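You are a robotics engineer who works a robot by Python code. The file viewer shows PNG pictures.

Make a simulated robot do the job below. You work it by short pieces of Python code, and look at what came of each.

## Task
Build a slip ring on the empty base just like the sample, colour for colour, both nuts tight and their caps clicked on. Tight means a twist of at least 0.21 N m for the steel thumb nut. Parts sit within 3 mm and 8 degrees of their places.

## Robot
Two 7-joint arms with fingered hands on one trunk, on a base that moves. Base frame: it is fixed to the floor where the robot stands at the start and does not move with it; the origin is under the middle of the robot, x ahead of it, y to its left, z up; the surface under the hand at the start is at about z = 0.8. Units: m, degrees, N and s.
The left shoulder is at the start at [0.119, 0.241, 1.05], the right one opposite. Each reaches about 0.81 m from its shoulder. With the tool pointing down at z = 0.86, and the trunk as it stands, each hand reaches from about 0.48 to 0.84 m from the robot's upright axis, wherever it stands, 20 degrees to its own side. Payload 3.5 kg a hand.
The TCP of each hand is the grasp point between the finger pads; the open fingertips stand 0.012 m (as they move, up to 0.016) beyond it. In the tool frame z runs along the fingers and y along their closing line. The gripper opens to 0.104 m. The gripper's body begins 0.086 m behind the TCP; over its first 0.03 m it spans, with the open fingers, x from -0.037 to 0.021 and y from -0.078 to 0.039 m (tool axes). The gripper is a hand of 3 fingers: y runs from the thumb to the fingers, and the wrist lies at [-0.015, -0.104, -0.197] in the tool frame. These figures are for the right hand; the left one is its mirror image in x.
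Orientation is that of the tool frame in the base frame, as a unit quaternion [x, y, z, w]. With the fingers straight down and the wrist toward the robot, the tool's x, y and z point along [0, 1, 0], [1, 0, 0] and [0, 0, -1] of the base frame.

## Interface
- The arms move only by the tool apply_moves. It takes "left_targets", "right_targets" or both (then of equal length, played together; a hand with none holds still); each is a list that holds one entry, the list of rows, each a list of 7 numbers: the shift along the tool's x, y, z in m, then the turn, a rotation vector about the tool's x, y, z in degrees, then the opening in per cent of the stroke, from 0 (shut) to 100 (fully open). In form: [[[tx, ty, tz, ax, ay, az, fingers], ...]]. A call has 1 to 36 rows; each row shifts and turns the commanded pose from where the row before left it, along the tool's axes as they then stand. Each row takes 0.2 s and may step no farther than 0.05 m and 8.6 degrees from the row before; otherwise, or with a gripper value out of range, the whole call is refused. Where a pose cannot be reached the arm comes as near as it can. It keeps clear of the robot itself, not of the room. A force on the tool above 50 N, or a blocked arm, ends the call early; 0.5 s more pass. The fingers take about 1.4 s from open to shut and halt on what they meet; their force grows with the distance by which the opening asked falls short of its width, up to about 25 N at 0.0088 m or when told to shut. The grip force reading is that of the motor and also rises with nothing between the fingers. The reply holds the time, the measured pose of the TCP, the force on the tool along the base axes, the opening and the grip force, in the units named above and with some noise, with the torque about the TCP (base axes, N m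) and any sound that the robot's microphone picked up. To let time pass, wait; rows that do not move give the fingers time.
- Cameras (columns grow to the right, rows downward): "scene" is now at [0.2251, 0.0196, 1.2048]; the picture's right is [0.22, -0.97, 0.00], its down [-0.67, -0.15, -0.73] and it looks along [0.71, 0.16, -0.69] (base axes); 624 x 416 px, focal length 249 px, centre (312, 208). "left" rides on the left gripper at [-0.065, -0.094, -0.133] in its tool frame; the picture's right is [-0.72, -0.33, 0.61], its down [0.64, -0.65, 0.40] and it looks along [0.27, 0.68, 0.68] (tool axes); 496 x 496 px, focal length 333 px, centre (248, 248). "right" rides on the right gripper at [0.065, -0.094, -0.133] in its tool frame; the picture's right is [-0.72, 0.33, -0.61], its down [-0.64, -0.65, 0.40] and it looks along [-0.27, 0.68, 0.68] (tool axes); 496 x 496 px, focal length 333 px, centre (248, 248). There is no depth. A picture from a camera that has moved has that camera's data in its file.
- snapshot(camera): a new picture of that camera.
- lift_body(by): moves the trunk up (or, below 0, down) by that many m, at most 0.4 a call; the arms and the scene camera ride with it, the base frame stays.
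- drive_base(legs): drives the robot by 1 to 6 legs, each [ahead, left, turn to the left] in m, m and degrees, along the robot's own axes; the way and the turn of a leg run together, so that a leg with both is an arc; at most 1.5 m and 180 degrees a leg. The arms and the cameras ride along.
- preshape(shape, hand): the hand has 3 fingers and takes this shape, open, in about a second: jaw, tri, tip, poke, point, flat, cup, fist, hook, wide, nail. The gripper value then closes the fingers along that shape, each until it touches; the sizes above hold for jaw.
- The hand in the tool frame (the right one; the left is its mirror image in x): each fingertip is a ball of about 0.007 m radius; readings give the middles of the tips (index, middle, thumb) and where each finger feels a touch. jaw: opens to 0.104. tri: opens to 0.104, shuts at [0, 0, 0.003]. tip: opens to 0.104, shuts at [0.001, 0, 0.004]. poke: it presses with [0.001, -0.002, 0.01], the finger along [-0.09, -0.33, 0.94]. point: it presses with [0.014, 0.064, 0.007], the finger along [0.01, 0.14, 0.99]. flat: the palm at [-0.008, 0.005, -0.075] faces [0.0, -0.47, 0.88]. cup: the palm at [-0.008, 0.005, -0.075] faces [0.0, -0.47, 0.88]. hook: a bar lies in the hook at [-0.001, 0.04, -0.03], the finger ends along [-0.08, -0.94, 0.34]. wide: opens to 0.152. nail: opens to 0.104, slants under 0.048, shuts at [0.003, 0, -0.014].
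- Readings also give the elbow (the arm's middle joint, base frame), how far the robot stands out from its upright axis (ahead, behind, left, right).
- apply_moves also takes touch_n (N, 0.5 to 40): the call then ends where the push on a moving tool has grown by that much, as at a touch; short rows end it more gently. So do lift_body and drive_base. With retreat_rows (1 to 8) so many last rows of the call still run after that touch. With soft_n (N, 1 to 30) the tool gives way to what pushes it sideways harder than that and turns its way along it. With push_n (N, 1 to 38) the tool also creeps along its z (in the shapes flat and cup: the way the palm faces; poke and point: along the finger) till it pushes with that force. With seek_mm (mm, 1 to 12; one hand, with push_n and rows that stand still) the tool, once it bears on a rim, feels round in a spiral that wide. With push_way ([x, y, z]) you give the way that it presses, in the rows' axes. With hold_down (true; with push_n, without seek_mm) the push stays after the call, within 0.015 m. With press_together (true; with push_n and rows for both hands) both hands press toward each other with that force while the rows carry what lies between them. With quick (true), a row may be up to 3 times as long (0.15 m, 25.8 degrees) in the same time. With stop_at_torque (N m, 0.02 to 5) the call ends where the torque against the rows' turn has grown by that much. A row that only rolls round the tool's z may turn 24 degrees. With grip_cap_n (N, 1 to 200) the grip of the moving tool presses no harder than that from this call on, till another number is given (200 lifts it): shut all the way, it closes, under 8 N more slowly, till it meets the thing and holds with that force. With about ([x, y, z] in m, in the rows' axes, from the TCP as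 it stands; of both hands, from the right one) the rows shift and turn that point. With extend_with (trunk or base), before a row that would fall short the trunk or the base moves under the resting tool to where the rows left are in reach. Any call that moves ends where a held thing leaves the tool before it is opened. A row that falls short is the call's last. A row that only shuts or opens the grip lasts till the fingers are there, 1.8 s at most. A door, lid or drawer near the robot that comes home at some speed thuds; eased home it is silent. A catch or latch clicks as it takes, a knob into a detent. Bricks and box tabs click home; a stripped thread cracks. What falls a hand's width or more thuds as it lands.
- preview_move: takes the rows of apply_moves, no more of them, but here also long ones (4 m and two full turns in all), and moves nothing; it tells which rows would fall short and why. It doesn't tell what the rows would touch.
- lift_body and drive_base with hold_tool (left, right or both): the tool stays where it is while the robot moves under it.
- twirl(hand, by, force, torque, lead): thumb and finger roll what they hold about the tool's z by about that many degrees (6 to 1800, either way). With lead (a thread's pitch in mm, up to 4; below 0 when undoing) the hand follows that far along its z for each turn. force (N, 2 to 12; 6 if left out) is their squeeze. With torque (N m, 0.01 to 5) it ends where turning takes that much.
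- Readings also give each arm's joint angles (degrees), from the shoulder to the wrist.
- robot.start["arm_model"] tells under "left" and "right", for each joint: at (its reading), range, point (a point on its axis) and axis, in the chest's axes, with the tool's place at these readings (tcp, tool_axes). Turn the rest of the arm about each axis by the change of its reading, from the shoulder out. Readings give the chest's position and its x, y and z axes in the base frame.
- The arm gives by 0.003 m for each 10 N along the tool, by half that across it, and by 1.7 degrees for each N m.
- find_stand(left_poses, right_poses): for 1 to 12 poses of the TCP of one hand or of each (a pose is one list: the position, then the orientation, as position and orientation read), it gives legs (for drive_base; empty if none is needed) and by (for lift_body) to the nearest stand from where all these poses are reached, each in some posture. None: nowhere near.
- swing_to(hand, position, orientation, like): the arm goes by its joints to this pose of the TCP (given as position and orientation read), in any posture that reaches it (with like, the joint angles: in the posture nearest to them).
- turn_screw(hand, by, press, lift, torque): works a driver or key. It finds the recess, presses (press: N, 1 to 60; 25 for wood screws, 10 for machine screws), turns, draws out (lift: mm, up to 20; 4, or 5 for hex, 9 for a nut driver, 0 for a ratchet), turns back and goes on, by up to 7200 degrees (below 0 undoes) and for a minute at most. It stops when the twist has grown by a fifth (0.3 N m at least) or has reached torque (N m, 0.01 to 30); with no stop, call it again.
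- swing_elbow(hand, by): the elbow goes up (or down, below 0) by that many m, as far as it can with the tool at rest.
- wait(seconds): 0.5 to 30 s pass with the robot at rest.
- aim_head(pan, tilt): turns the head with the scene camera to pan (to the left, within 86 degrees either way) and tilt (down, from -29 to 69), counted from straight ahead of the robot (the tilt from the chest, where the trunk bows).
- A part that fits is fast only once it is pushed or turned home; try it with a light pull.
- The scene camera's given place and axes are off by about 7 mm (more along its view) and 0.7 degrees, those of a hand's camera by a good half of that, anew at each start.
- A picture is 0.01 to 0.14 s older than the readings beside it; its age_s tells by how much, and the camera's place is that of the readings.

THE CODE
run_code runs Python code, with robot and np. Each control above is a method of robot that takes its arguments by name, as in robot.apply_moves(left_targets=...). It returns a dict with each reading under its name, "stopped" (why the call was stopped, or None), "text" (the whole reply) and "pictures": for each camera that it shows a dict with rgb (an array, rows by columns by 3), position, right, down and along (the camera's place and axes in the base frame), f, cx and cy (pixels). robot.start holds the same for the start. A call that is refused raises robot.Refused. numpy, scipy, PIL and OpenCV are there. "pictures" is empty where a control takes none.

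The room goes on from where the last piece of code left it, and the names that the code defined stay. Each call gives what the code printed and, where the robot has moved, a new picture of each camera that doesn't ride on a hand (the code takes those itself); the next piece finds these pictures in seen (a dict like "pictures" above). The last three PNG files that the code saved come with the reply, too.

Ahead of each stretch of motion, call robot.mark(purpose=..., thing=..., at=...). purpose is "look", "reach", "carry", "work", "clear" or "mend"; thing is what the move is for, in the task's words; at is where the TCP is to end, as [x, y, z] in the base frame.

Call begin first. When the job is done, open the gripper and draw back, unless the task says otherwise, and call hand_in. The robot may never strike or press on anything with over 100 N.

Request:
begin()

```text
The code runs in /workdir/runs/start0.
time_s: 0.0
left_position: [0.5329, 0.1706, 1.1415]
left_orientation: [0.707, 0.707, 0.001, 0.001]
left_contact_force: [-0.1, 0.4, -0.3]
left_ft_torque: [0.01, -0.03, 0.0]
left_opening: 0.1037
left_gripper_force: 0.0
left_shape: jaw
left_fingertips: [[-0.0067, 0.0573, 0.0029], [0.0114, 0.0593, 0.0037], [0.0006, -0.0597, 0.0027]]
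left_joint angles: [124.8, 33.0, -55.7, 97.6, 76.6, -115.2, 56.9]
left_elbow: [0.3658, 0.3851, 1.1507]
right_position: [0.4998, -0.1999, 1.0838]
right_orientation: [0.707, 0.707, 0.0, 0.0]
right_contact_force: [-0.3, -0.5, -0.8]
right_ft_torque: [0.04, -0.01, 0.01]
right_opening: 0.1035
right_gripper_force: 0.0
right_shape: jaw
right_fingertips: [[0.0063, 0.0585, 0.0023], [-0.0112, 0.0596, 0.0045], [0.0003, -0.059, 0.0022]]
right_joint angles: [115.3, 42.4, -51.2, 115.1, 78.5, -115.2, 63.1]
right_elbow: [0.3536, -0.4272, 1.1078]
trunk travel left (down, up): [-0.15, 0.604]
robot x, y, heading: [0.0001, -0.0036, -0.0]
stands out: [0.609, 0.24, 0.461, 0.501]
chest position: [0.0998, 0.0016, 1.0567]
chest axes: [[0.9606, 0.0, -0.2779], [0.0, 1.0, 0.0], [0.2779, 0.0, 0.9606]]
head pan, tilt: [12.9, 43.4]
at 0 s; pictures: scene
```

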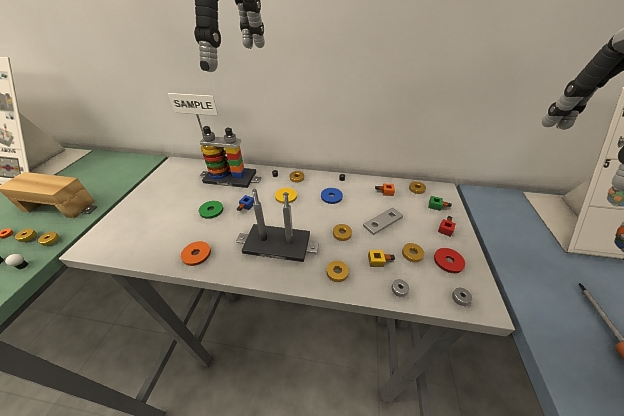

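```python
import numpy as np, cv2, os
from PIL import Image
print(robot.start.keys())
print(robot.start["arm_model"])
pics={}
for c in ["scene","left","right"]:
    r=robot.snapshot(camera=c)
    print(r.keys())
    p=r["pictures"][c]; pics[c]=p
    print(c,{k:v for k,v in p.items() if k!='rgb'})
Image.fromarray(pics['scene']['rgb'][80:340,140:500]).resize((1440,1040),Image.BICUBIC).save('s.png')
Image.fromarray(pics['left']['rgb']).resize((992,992),Image.BICUBIC).save('l.png')
Image.fromarray(pics['right']['rgb']).resize((992,992),Image.BICUBIC).save('r.png')
```

```text
dict_keys(['stopped', 'text', 'time_s', 'left_position', 'left_orientation', 'left_contact_force', 'left_ft_torque', 'left_opening', 'left_gripper_force', 'left_shape', 'left_fingertips', 'left_joint angles', 'left_elbow', 'right_position', 'right_orientation', 'right_contact_force', 'right_ft_torque', 'right_opening', 'right_gripper_force', 'right_shape', 'right_fingertips', 'right_joint angles', 'right_elbow', 'trunk travel left (down, up)', 'robot x, y, heading', 'stands out', 'chest position', 'chest axes', 'head pan, tilt', 'pictures', 'arm_model'])
{'left': {'at': [124.79, 32.96, -55.67, 97.55, 76.58, -115.17, 56.92], 'range': [[-66.0, 170.0], [-23.0, 147.0], [-147.0, 147.0], [2.0, 144.0], [-164.0, 164.0], [-115.0, 115.0], [-172.0, 172.0]], 'point': [[0.02, 0.1735, 0.0], [0.02, 0.2405, 0.0], [0.0824, 0.2897, 0.0433], [0.2292, 0.3847, 0.165], [0.2451, 0.33, 0.2393], [0.2368, 0.1865, 0.3625], [0.2808, 0.1865, 0.3295]], 'axis': [[0.0, -1.0, 0.0], [-0.5705, 0.0, 0.8213], [-0.6891, -0.5441, -0.4787], [0.7231, -0.4732, -0.5032], [0.0437, 0.7584, -0.6504], [-0.5027, -0.5459, -0.6703], [-0.8, -0.0001, 0.6]], 'slides': [False, False, False, False, False, False, False], 'tcp': [0.3919, 0.1714, 0.202], 'tool_axes':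 [[-0.0001, 1.0, 0.0], [0.9606, 0.0001, 0.2778], [0.2778, 0.0, -0.9606]]}, 'right': {'at': [115.32, 42.44, -51.24, 115.13, 78.49, -115.16, 63.12], 'range': [[-66.0, 170.0], [-23.0, 147.0], [-147.0, 147.0], [2.0, 144.0], [-164.0, 164.0], [-115.0, 115.0], [-172.0, 172.0]], 'point': [[0.02, -0.1735, 0.0], [0.02, -0.2405, 0.0], [0.0804, -0.3016, 0.0286], [0.2272, -0.4275, 0.1179], [0.2386, -0.3661, 0.1876], [0.2206, -0.2132, 0.2978], [0.2646, -0.2132, 0.2648]], 'axis': [[0.0, -1.0, 0.0], [0.4277, 0.0, -0.9039], [0.667, -0.6749, 0.3156], [-0.7154, -0.462, 0.5242], [-0.095, 0.8076, 0.5821], [0.5355, -0.4515, 0.7137], [0.7999, 0.0001, -0.6001]], 'slides': [False, False, False, False, False, False, False], 'tcp': [0.3757, -0.1982, 0.1373], 'tool_axes': [[-0.0005, 1.0, -0.0005], [0.9607, 0.0006, 0.2777], [0.2777, -0.0004, -0.9607]]}}
dict_keys(['stopped', 'text', 'taken', 'pictures'])
scene {'position': array([0.2251, 0.0196, 1.2048]), 'right': array([ 0.2225, -0.9749,  0.    ]), 'down': array([-0.6702, -0.1529, -0.7263]), 'along': array([ 0.7081,  0.1616, -0.6874]), 'f': 249.2, 'cx': 312.0, 'cy': 208.0, 'age_s': 0.039}
dict_keys(['stopped', 'text', 'taken', 'pictures'])
left {'position': array([0.4367, 0.1056, 1.2734]), 'right': array([-0.3262, -0.7198, -0.6128]), 'down': array([-0.6531,  0.6403, -0.4044]), 'along': array([ 0.6835,  0.2682, -0.679 ]), 'f': 333.4, 'cx': 248.0, 'cy': 248.0, 'age_s': 0.049}
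dict_keys(['stopped', 'text', 'taken', 'pictures'])
right {'position': array([ 0.4042, -0.1324,  1.2164]), 'right': array([ 0.3263, -0.7185,  0.6142]), 'down': array([-0.6534, -0.641 , -0.4027]), 'along': array([ 0.6831, -0.2699, -0.6786]), 'f': 333.4, 'cx': 248.0, 'cy': 248.0, 'age_s': 0.021}
at 0 s; pictures: s.png, l.png, r.png
```

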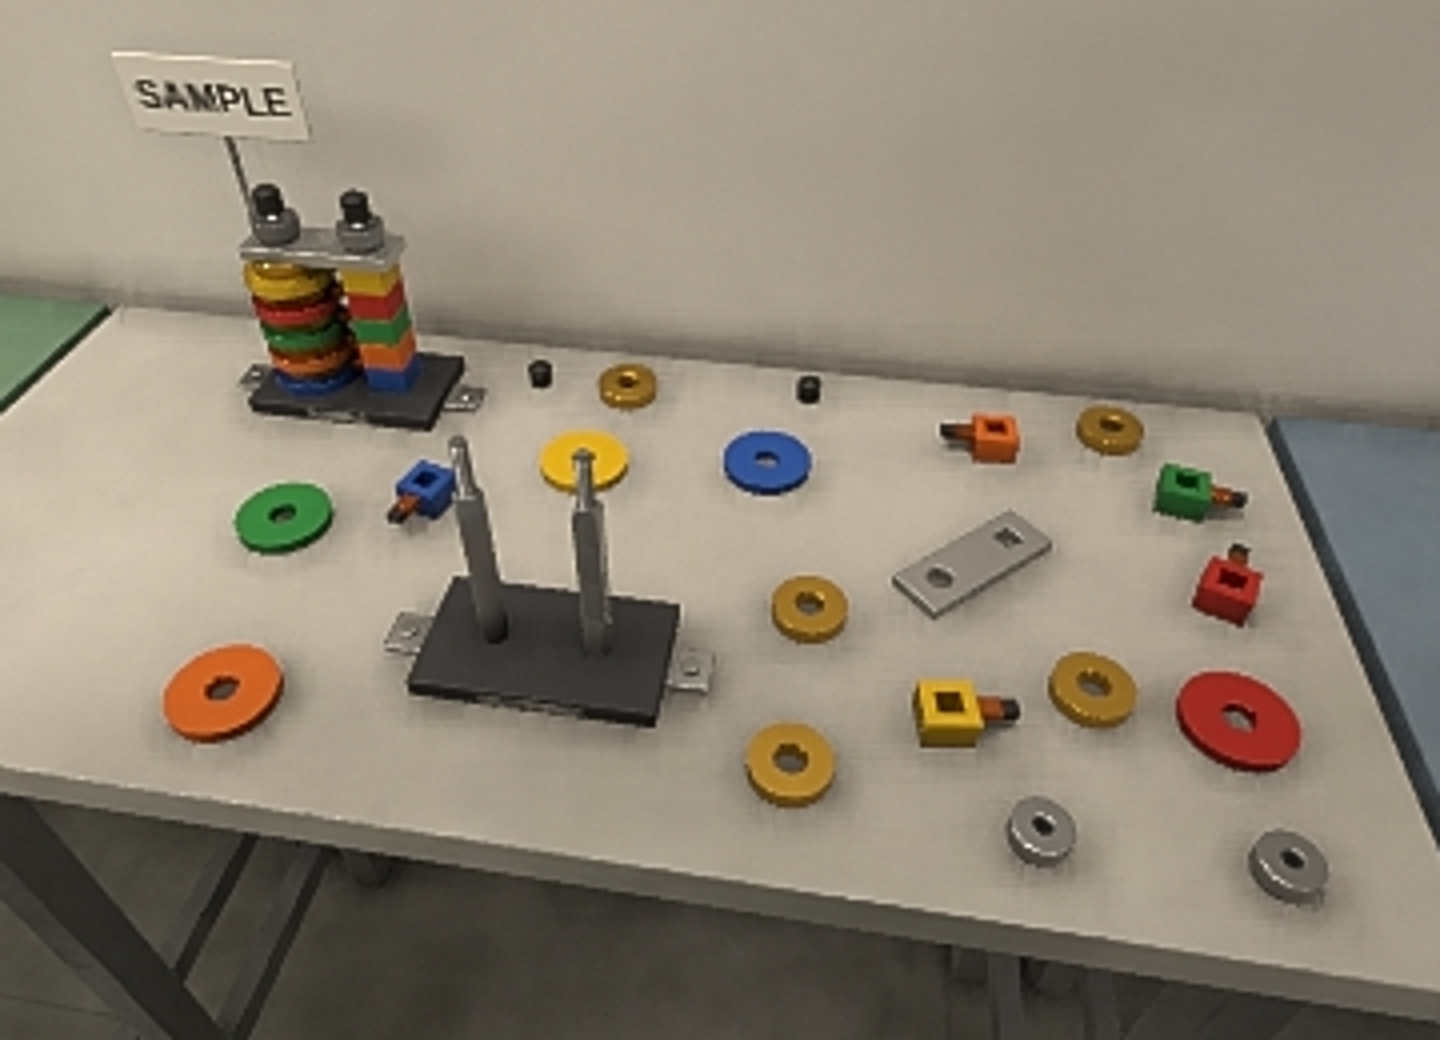

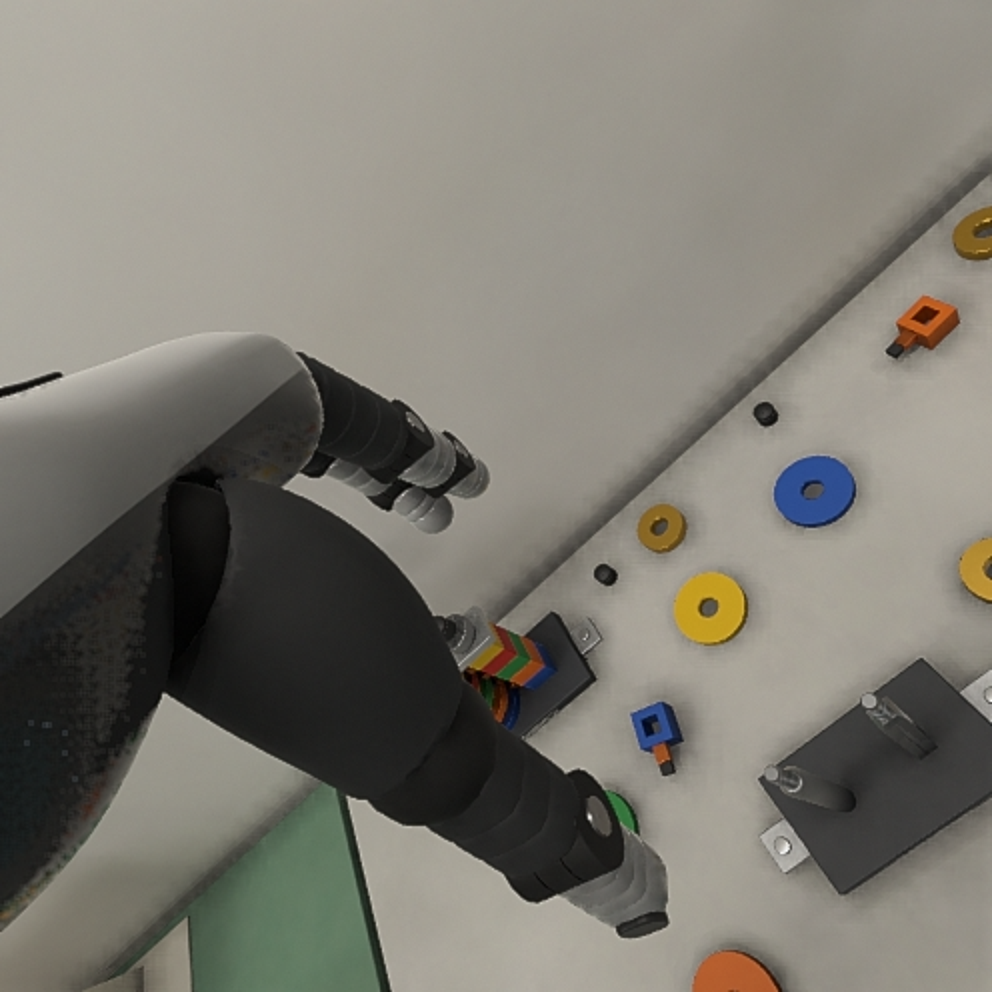

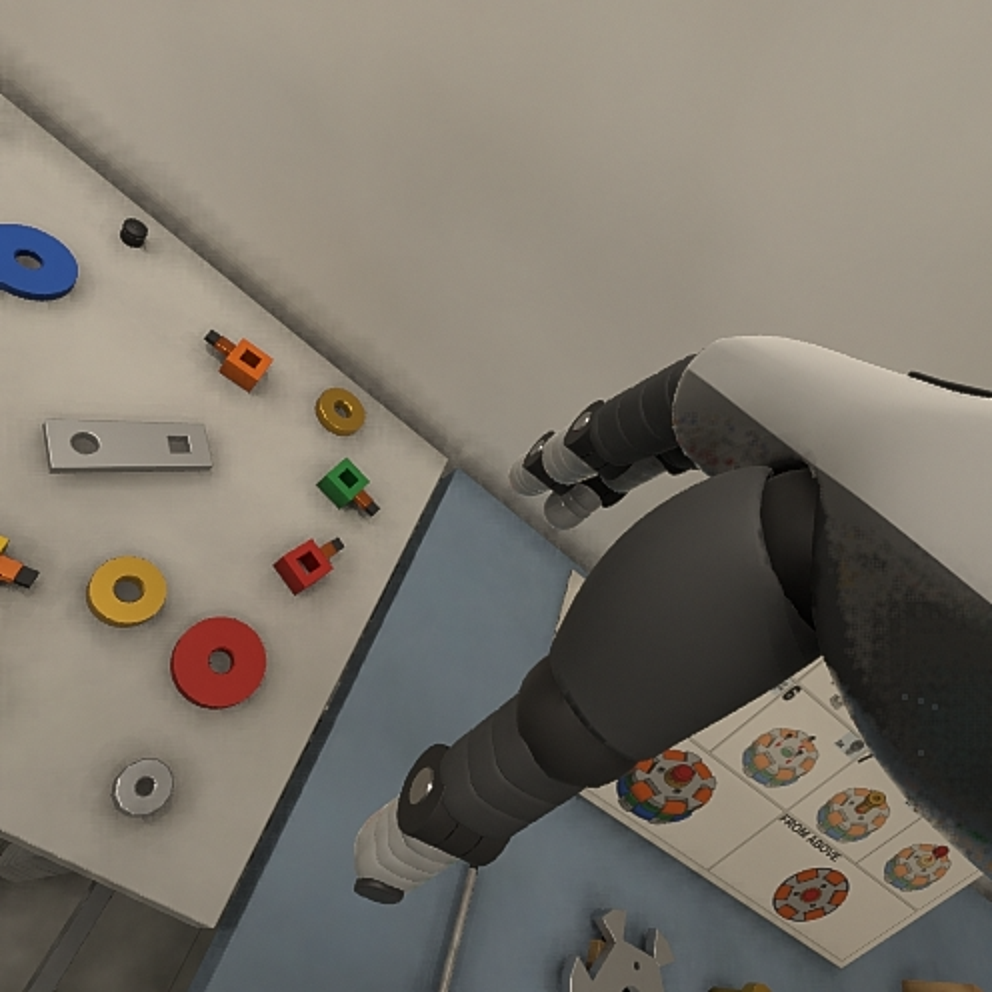

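```python
def avg(c,n=12):
    acc=[];
    for i in range(n):
        p=robot.snapshot(camera=c)["pictures"][c]; acc.append(p['rgb'].astype(float))
    p=dict(p); p['rgb']=np.clip(np.mean(acc,0),0,255).astype(np.uint8); return p
def crop(p,x0,y0,x1,y1,s,name,gamma=1.0,grid=None):
    im=p['rgb'][y0:y1,x0:x1]
    im=(255*(im/255.)**gamma).astype(np.uint8)
    im=cv2.resize(im,None,fx=s,fy=s,interpolation=cv2.INTER_CUBIC)
    if grid:
        im=im.copy()
        for x in range((x0//grid+1)*grid,x1,grid):
            X=int((x-x0+.5)*s); cv2.line(im,(X,0),(X,8),(255,0,255),1); cv2.putText(im,str(x),(X-12,20),0,0.4,(255,0,255),1)
        for y in range((y0//grid+1)*grid,y1,grid):
            Y=int((y-y0+.5)*s); cv2.line(im,(0,Y),(8,Y),(255,0,255),1); cv2.putText(im,str(y),(10,Y+4),0,0.4,(255,0,255),1)
    if name: Image.fromarray(im).save(name)
    return im
S0=avg('scene');L0=avg('left');R0=avg('right')
crop(S0,185,115,275,195,12,'a.png',0.8,10)
crop(S0,225,180,330,270,11,'b.png',0.8,10)
crop(L0,200,280,320,380,10,'c.png',0.8,10)
```

```text
at 0 s; pictures: a.png, b.png, c.png
```

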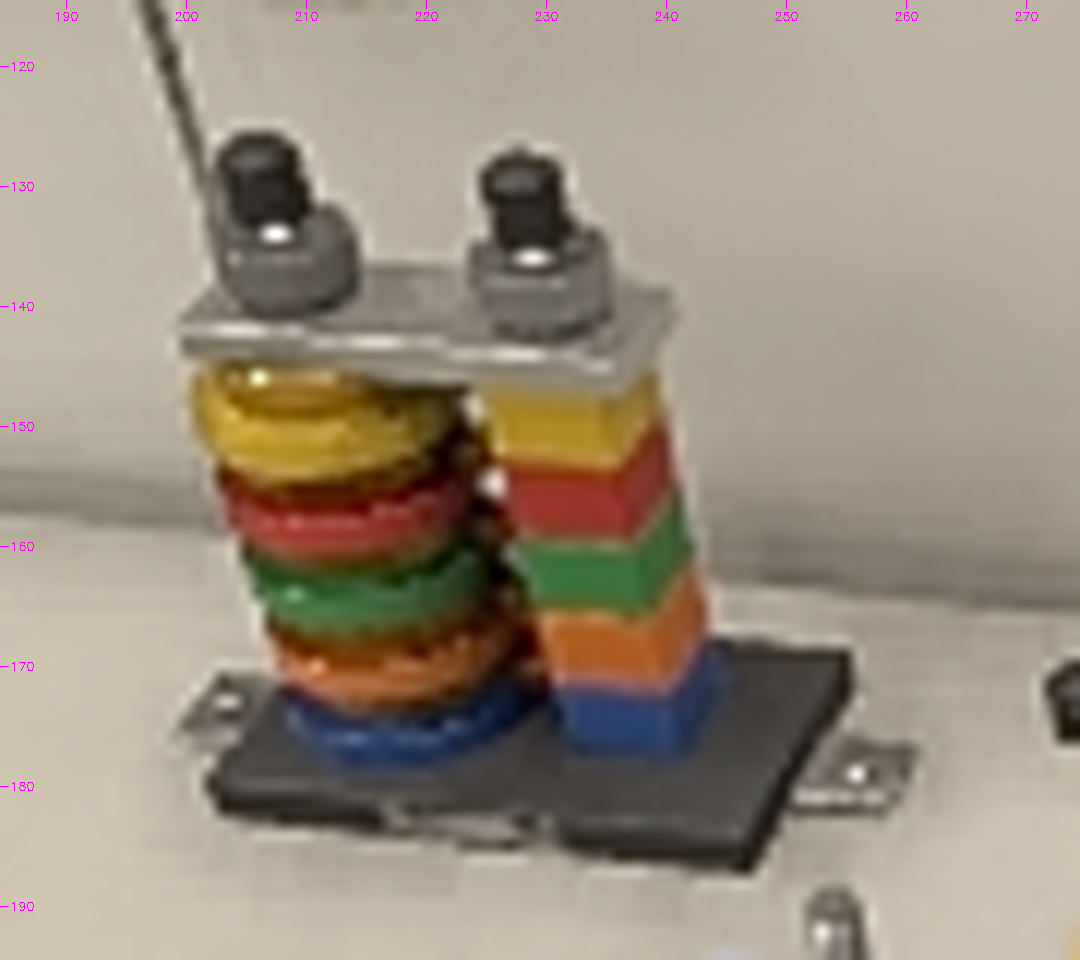

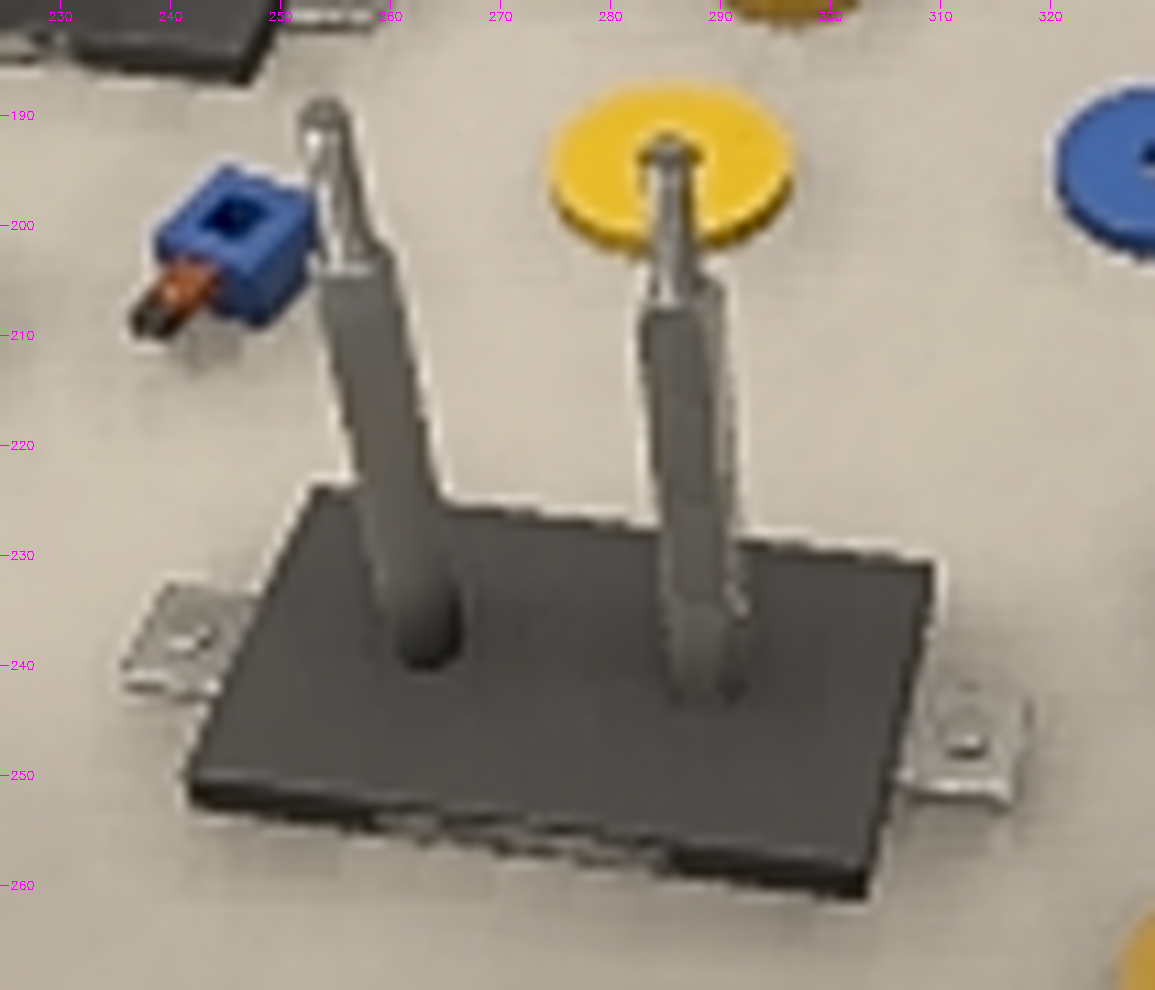

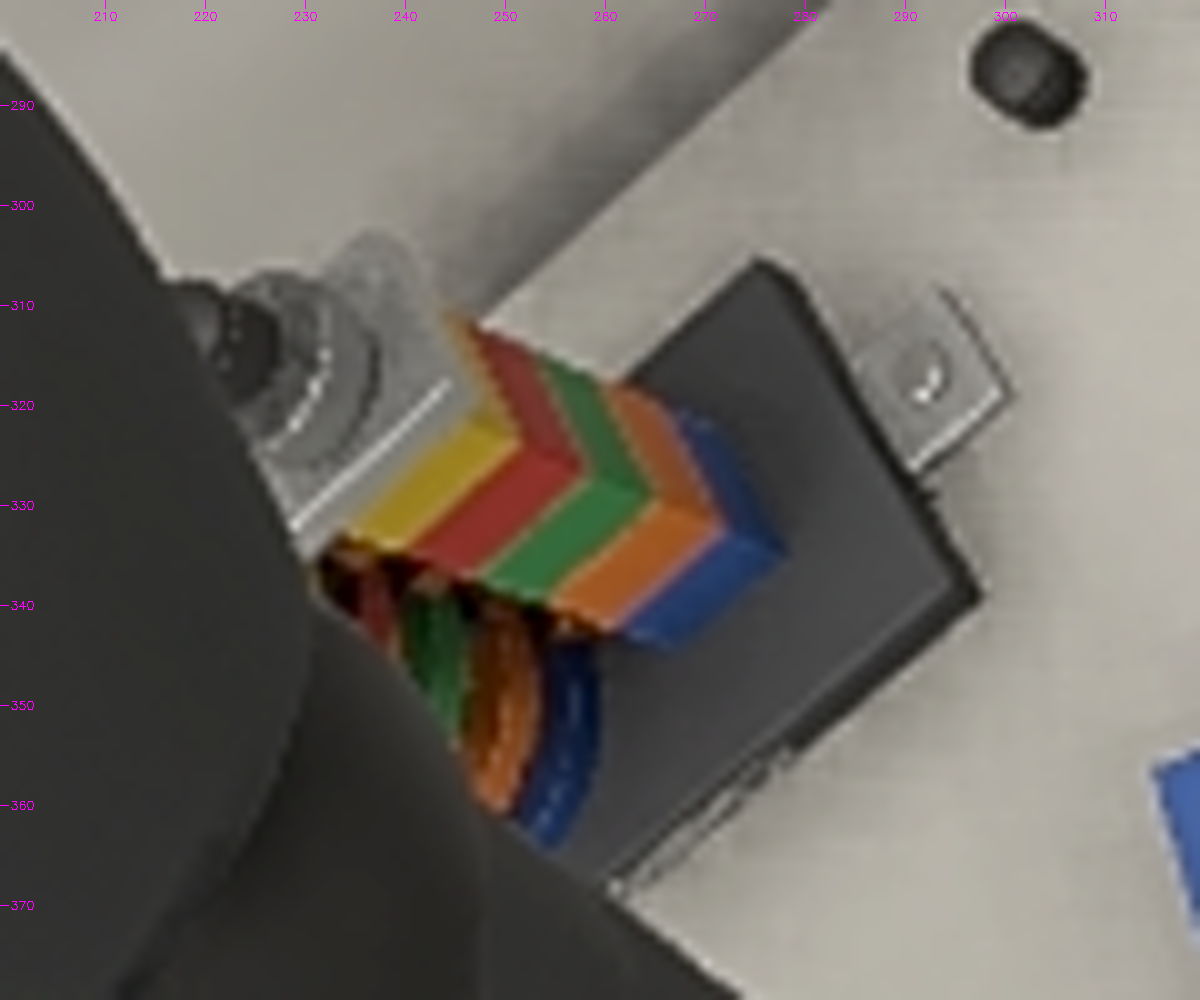

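```python
crop(S0,300,160,490,320,6,'a.png',0.9,10)
crop(L0,290,90,496,496,3,'b.png',0.9,20)
crop(R0,0,90,230,470,3.5,'c.png',0.9,20)
```

```text
at 0 s; pictures: a.png, b.png, c.png
```

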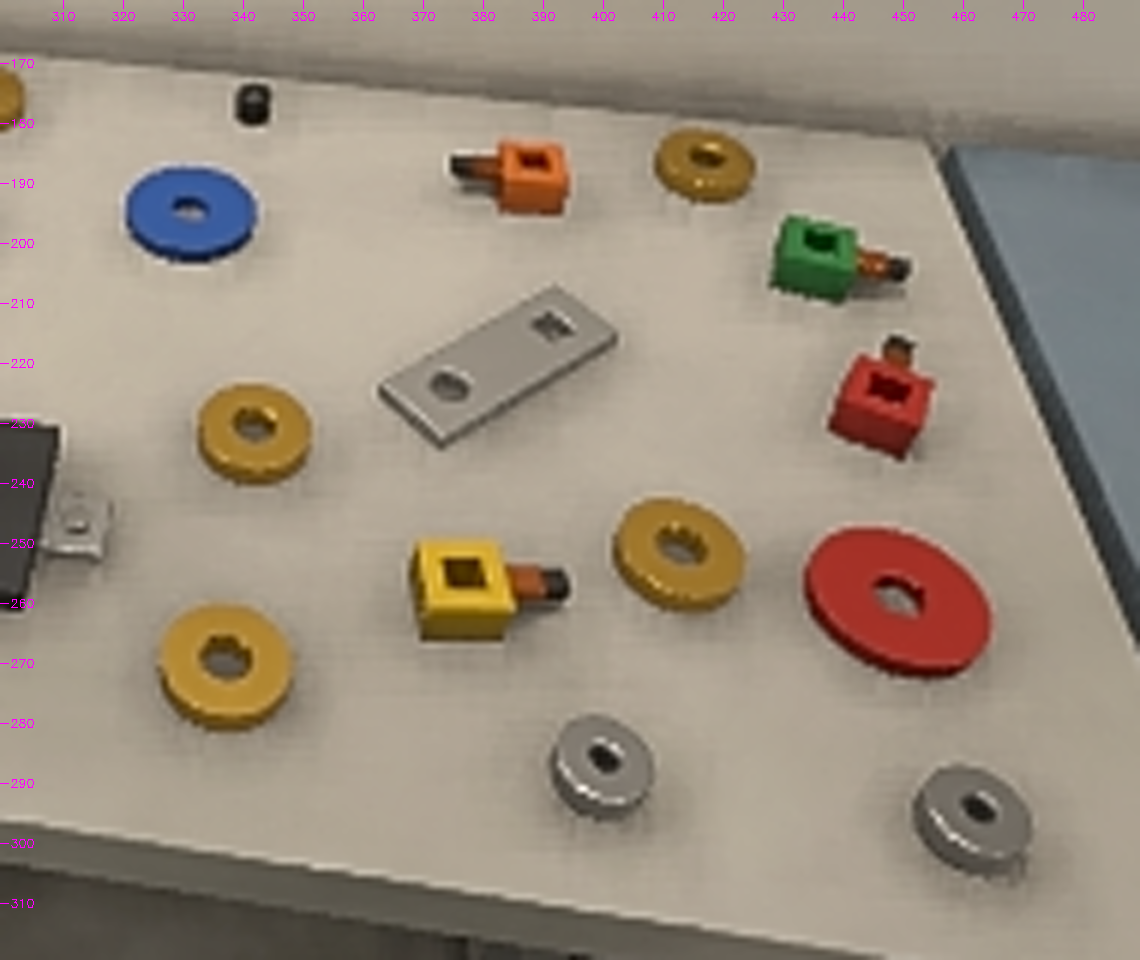

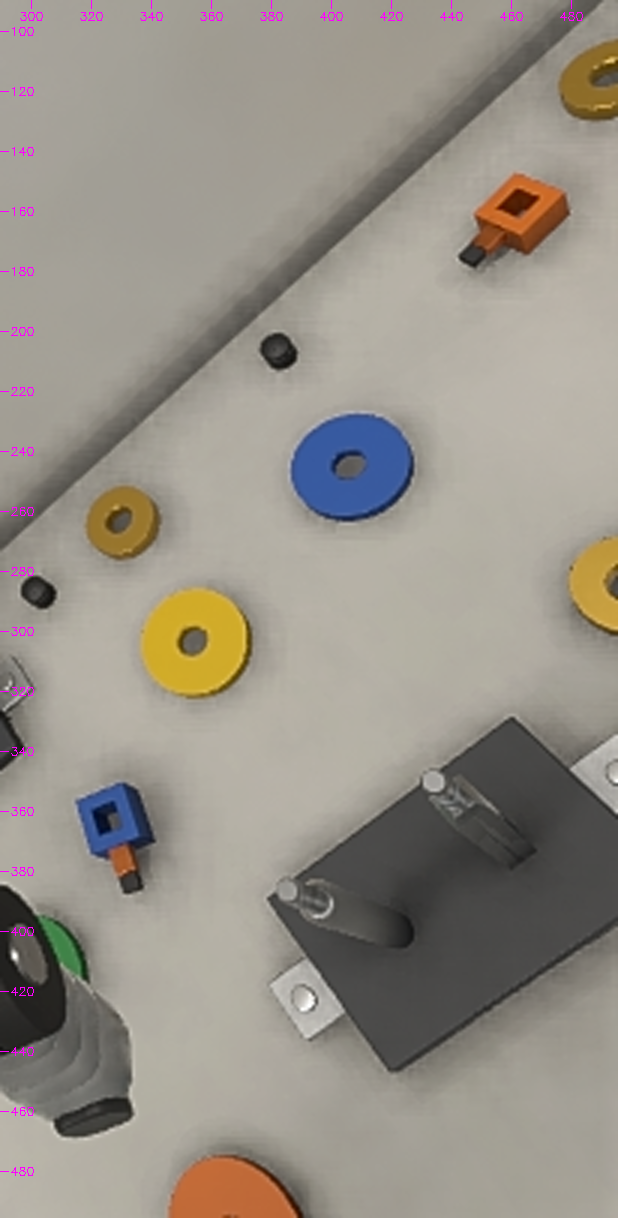

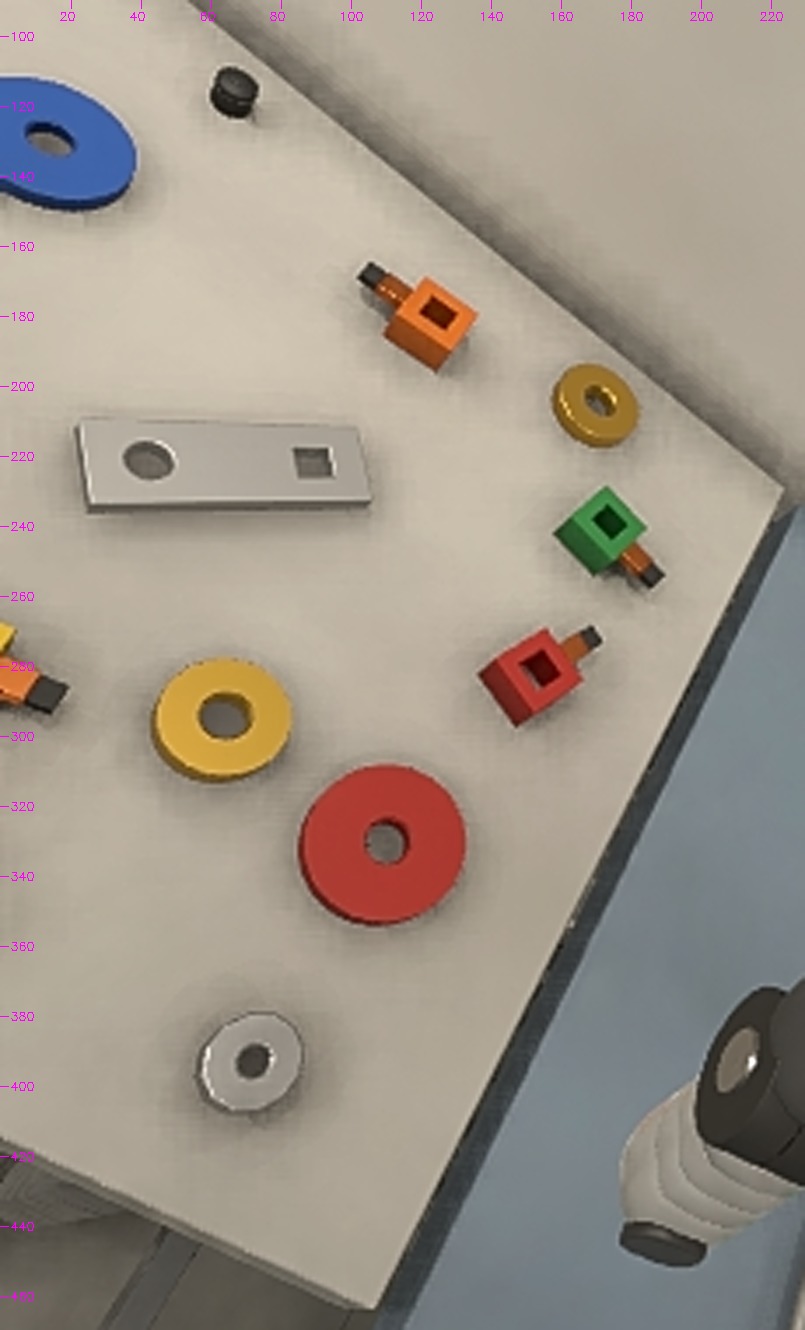

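```python
from scipy.spatial.transform import Rotation as Rot
from scipy.optimize import least_squares
np.set_printoptions(precision=4,suppress=True,linewidth=150)
def camR(p):
    M=np.array([p['right'],p['down'],p['along']]).T
    U,_,Vt=np.linalg.svd(M); return U@Vt
def proj(p,X):
    X=np.asarray(X,float); q=(X-p['position'])@camR(p)
    return np.stack([p['f']*q[...,0]/q[...,2]+p['cx']-.5,p['f']*q[...,1]/q[...,2]+p['cy']-.5],-1)
def ray(p,uv):
    uv=np.asarray(uv,float)
    d=np.stack([(uv[...,0]+.5-p['cx'])/p['f'],(uv[...,1]+.5-p['cy'])/p['f'],np.ones(uv.shape[:-1])],-1)@camR(p).T
    return d/np.linalg.norm(d,axis=-1,keepdims=True)
def onz(p,uv,z):
    d=ray(p,uv); t=(z-p['position'][2])/d[...,2]; return p['position']+d*t[...,None]
def tri(obs):
    A=np.zeros((3,3));b=np.zeros(3)
    for p,uv in obs:
        d=ray(p,uv);M=np.eye(3)-np.outer(d,d);A+=M;b+=M@p['position']
    X=np.linalg.solve(A,b); return X,[np.round(proj(p,X)-uv,1) for p,uv in obs]
def topview(p,z,x0,x1,y0,y1,res=0.0005,name=None,grid=0.05,gamma=0.9):
    xs=np.arange(x1,x0,-res);ys=np.arange(y1,y0,-res)
    X,Y=np.meshgrid(xs,ys,indexing='ij')
    uv=proj(p,np.stack([X,Y,np.full_like(X,z)],-1)).astype(np.float32)
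    im=cv2.remap(p['rgb'],uv[...,0],uv[...,1],cv2.INTER_CUBIC)
    im=(255*(im/255.)**gamma).astype(np.uint8)
    if grid:
        for x in np.arange(np.ceil(x0/grid)*grid,x1,grid):
            r=int(round((x1-x)/res)); cv2.line(im,(0,r),(10,r),(255,0,255),1);cv2.putText(im,'%.3f'%x,(12,r+4),0,0.4,(255,0,255),1)
        for y in np.arange(np.ceil(y0/grid)*grid,y1,grid):
            c=int(round((y1-y)/res)); cv2.line(im,(c,0),(c,10),(255,0,255),1);cv2.putText(im,'%.3f'%y,(c-18,22),0,0.4,(255,0,255),1)
    if name: Image.fromarray(im).save(name)
    return im
print('blue disc',tri([(S0,(331.2,194.3)),(L0,(406,244.7)),(R0,(14,129.3))]))
print('orange holder',tri([(S0,(388.5,186.3)),(L0,(462.3,157.3)),(R0,(124.7,178.8))]))
print('red disc',tri([(S0,(449.3,258.7)),(R0,(110,330))]))
print('nut2',tri([(S0,(462.6,294.3)),(R0,(72,392.6))]))
print('round top',tri([(S0,(254,190.3)),(L0,(285+100,385.7))]))
print('sq top',tri([(S0,(285.3,193.2)),(L0,(434,350))]))
print('corner',tri([(S0,(309.3,230.8)),(L0,(460.5,328.7))]))
print('corner',tri([(S0,(253.3,223.6)),(L0,(378.7,389.3))]))
print('table corner',tri([(S0,(454,182.6)),(R0,(223,228.5))]))
topview(S0,0.805,0.40,0.85,-0.3,0.5,0.0006,'a.png')
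```

```text
blue disc (array([0.7004, 0.0704, 0.7985]), [array([2.7, 0.7]), array([-2.8,  1. ]), array([-2.9, -1.8])])
orange holder (array([ 0.7475, -0.0667,  0.8125]), [array([2.8, 0.5]), array([-2.5,  1.9]), array([-1.7, -1.8])])
red disc (array([ 0.5656, -0.1846,  0.7914]), [array([1.3, 1.1]), array([-0.5, -2.4])])
nut2 (array([ 0.4864, -0.1908,  0.7991]), [array([1.5, 1.2]), array([-0.6, -2.6])])
round top (array([0.5197, 0.1813, 0.939 ]), [array([ 2.5, -0.2]), array([-2.3,  3.9])])
sq top (array([0.5221, 0.1274, 0.9413]), [array([ 2.4, -0.4]), array([-2.3,  4. ])])
corner (array([0.5585, 0.0958, 0.816 ]), [array([ 2.1, -0.5]), array([-2. ,  3.3])])
corner (array([0.5514, 0.2171, 0.8155]), [array([ 1.9, -0.2]), array([-1.6,  2.7])])
table corner (array([ 0.8339, -0.2407,  0.7873]), [array([1., 1.]), array([-0.2, -1.9])])
at 0 s; pictures: a.png
```

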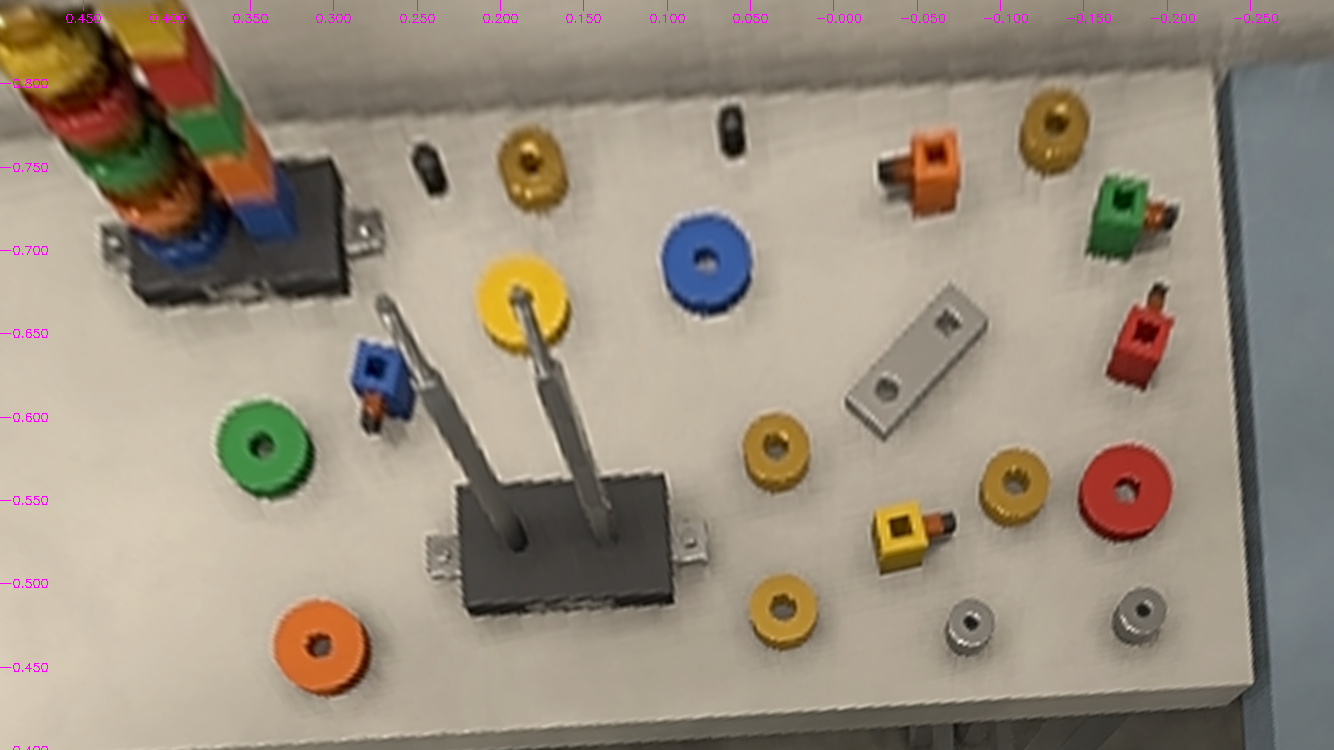

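```python
crop(L0,370,320,490,420,10,'a.png',0.7,10)
crop(R0,15,155,200,305,6,'b.png',0.9,10)
crop(L0,290,190,430,395,6,'c.png',0.9,10)
for i in range(4):
    r=robot.snapshot(camera='right'); p=r['pictures']['right']; print(p['position'],p['along'],p['age_s'],r['taken'])
print(r['text'])
import scipy; print(scipy.__version__, cv2.__version__, os.cpu_count())
```

```text
[ 0.4042 -0.1324  1.2164] [ 0.6831 -0.2699 -0.6786] 0.021 
[ 0.4042 -0.1324  1.2164] [ 0.6831 -0.2699 -0.6786] 0.021 
[ 0.4042 -0.1324  1.2164] [ 0.6831 -0.2699 -0.6786] 0.021 
[ 0.4042 -0.1324  1.2164] [ 0.6831 -0.2699 -0.6786] 0.021 
taken
1.16.1 4.12.0 2
at 0 s; pictures: a.png, b.png, c.png
```

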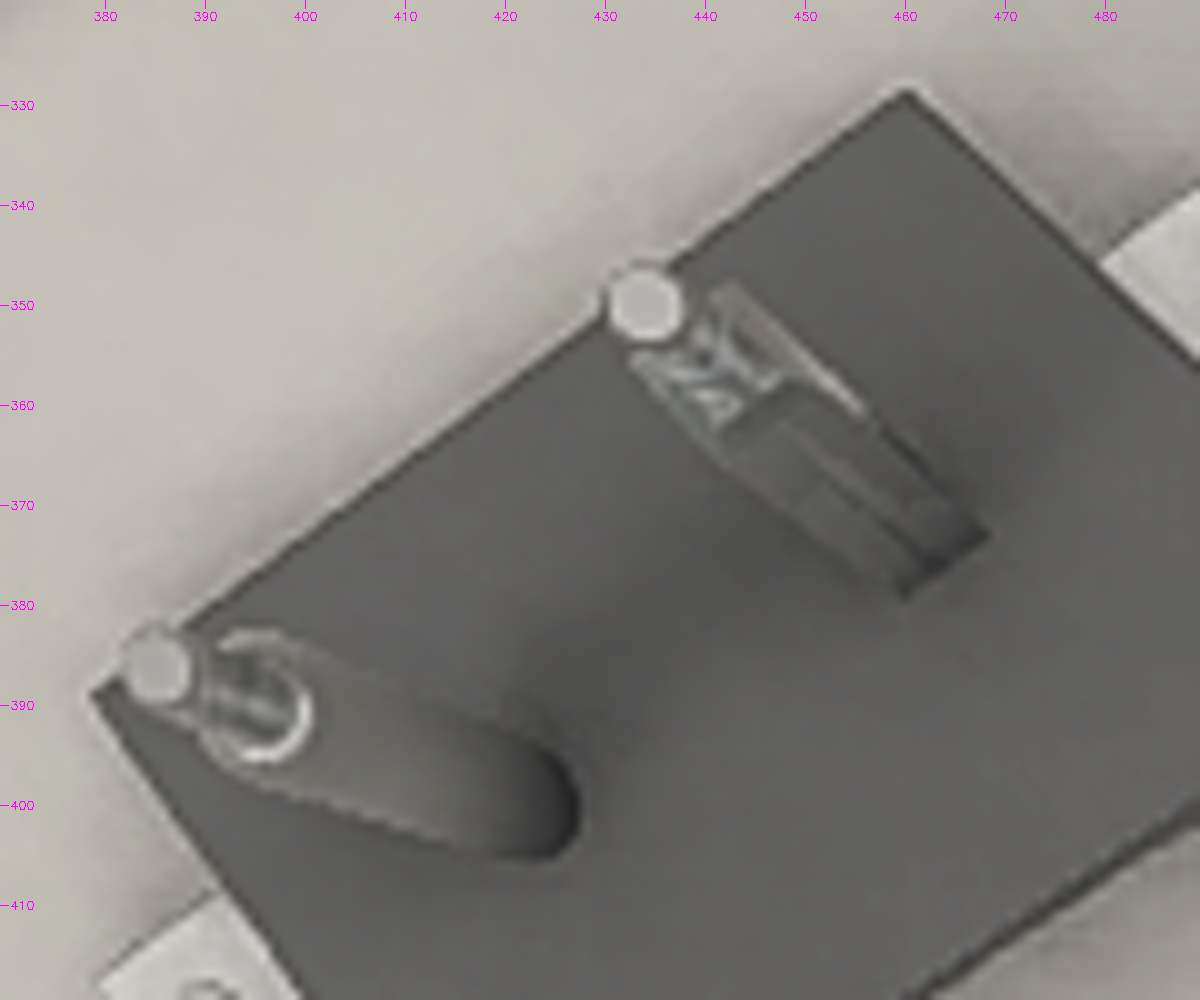

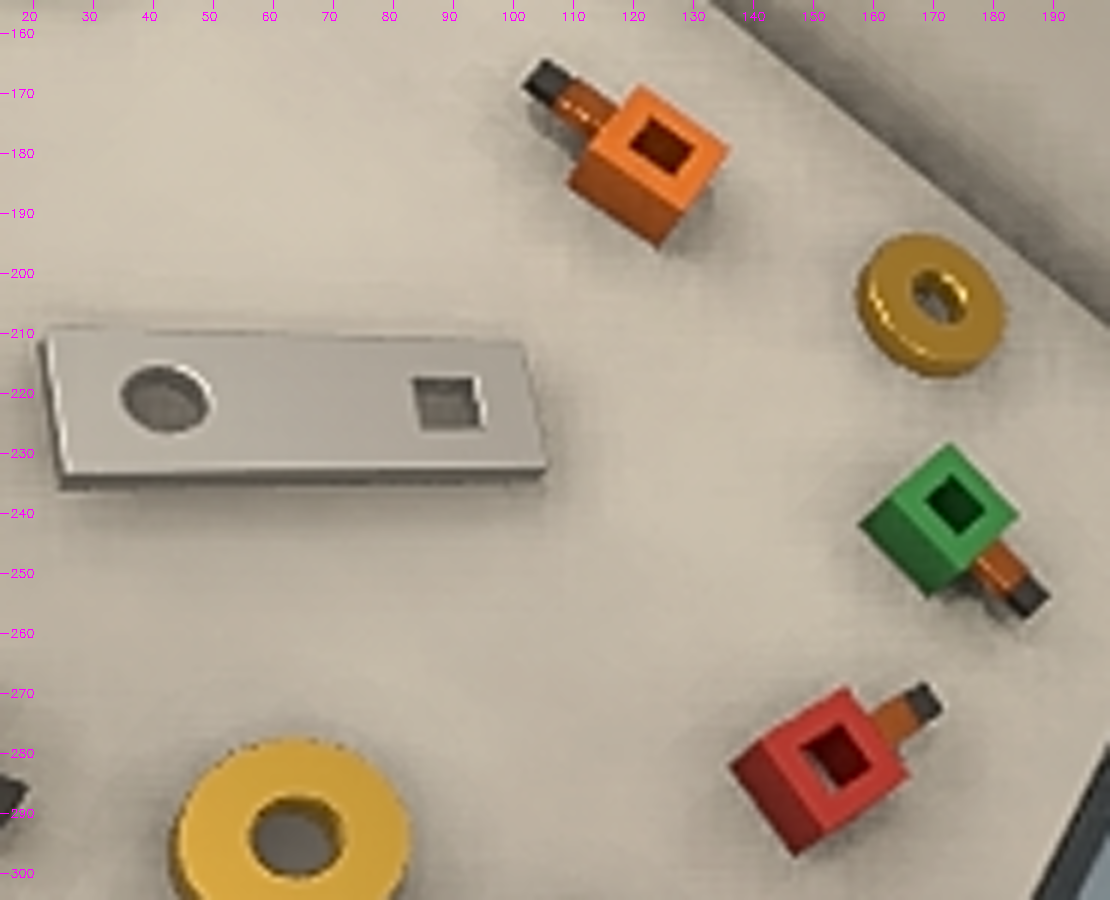

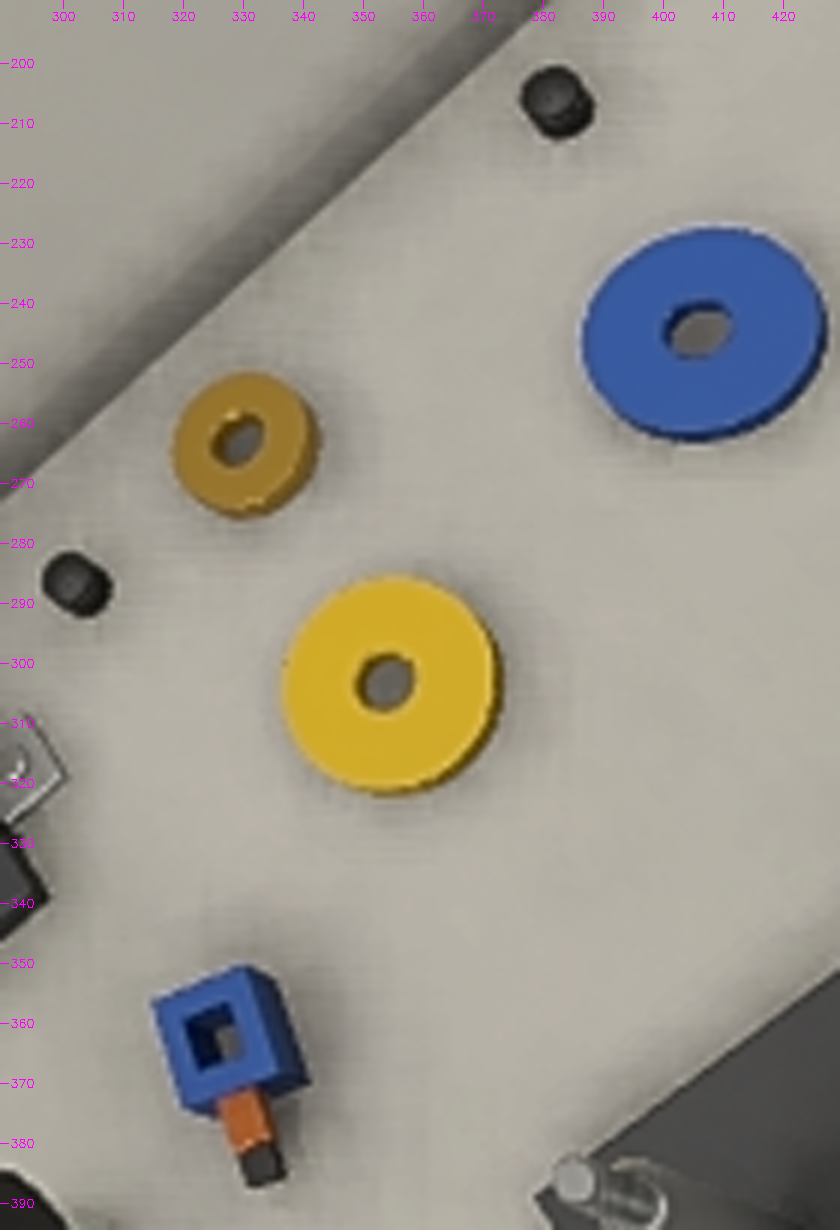

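```python
r=robot.preview_move(right_targets=[[[0,0,0.1,0,0,0,100]]])
print(r)
print({k:v for k,v in robot.start.items() if k not in('pictures','arm_model','text')})
print([m for m in dir(robot) if not m.startswith('_')])
```

```text
{'stopped': None, 'text': 'every row is in reach\nright fingertips at the last pose, as now bent (base frame): [[0.557, -0.192, 0.98], [0.558, -0.209, 0.979], [0.44, -0.198, 0.981]]', 'every row is in reach': '', 'right fingertips at the last pose, as now bent (base frame)': [[0.557, -0.192, 0.98], [0.558, -0.209, 0.979], [0.44, -0.198, 0.981]], 'pictures': {}}
{'stopped': None, 'time_s': 0.0, 'left_position': [0.5329, 0.1706, 1.1415], 'left_orientation': [0.707, 0.707, 0.001, 0.001], 'left_contact_force': [-0.1, 0.4, -0.3], 'left_ft_torque': [0.01, -0.03, 0.0], 'left_opening': 0.1037, 'left_gripper_force': 0.0, 'left_shape': 'jaw', 'left_fingertips': [[-0.0067, 0.0573, 0.0029], [0.0114, 0.0593, 0.0037], [0.0006, -0.0597, 0.0027]], 'left_joint angles': [124.8, 33.0, -55.7, 97.6, 76.6, -115.2, 56.9], 'left_elbow': [0.3658, 0.3851, 1.1507], 'right_position': [0.4998, -0.1999, 1.0838], 'right_orientation': [0.707, 0.707, 0.0, 0.0], 'right_contact_force': [-0.3, -0.5, -0.8], 'right_ft_torque': [0.04, -0.01, 0.01], 'right_opening': 0.1035, 'right_gripper_force': 0.0, 'right_shape': 'jaw', 'right_fingertips': [[0.0063, 0.0585, 0.0023], [-0.0112, 0.0596, 0.0045], [0.0003, -0.059, 0.0022]], 'right_joint angles': [115.3, 42.4, -51.2, 115.1, 78.5, -115.2, 63.1], 'right_elbow': [0.3536, -0.4272, 1.1078], 'trunk travel left (down, up)': [-0.15, 0.604], 'robot x, y, heading': [0.0001, -0.0036, -0.0], 'stands out': [0.609, 0.24, 0.461, 0.501], 'chest position': [0.0998, 0.0016, 1.0567], 'chest axes': [[0.9606, 0.0, -0.2779], [0.0, 1.0, 0.0], [0.2779, 0.0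, 0.9606]], 'head pan, tilt': [12.9, 43.4]}
['Refused', 'start']
at 0 s; pictures: scene
```

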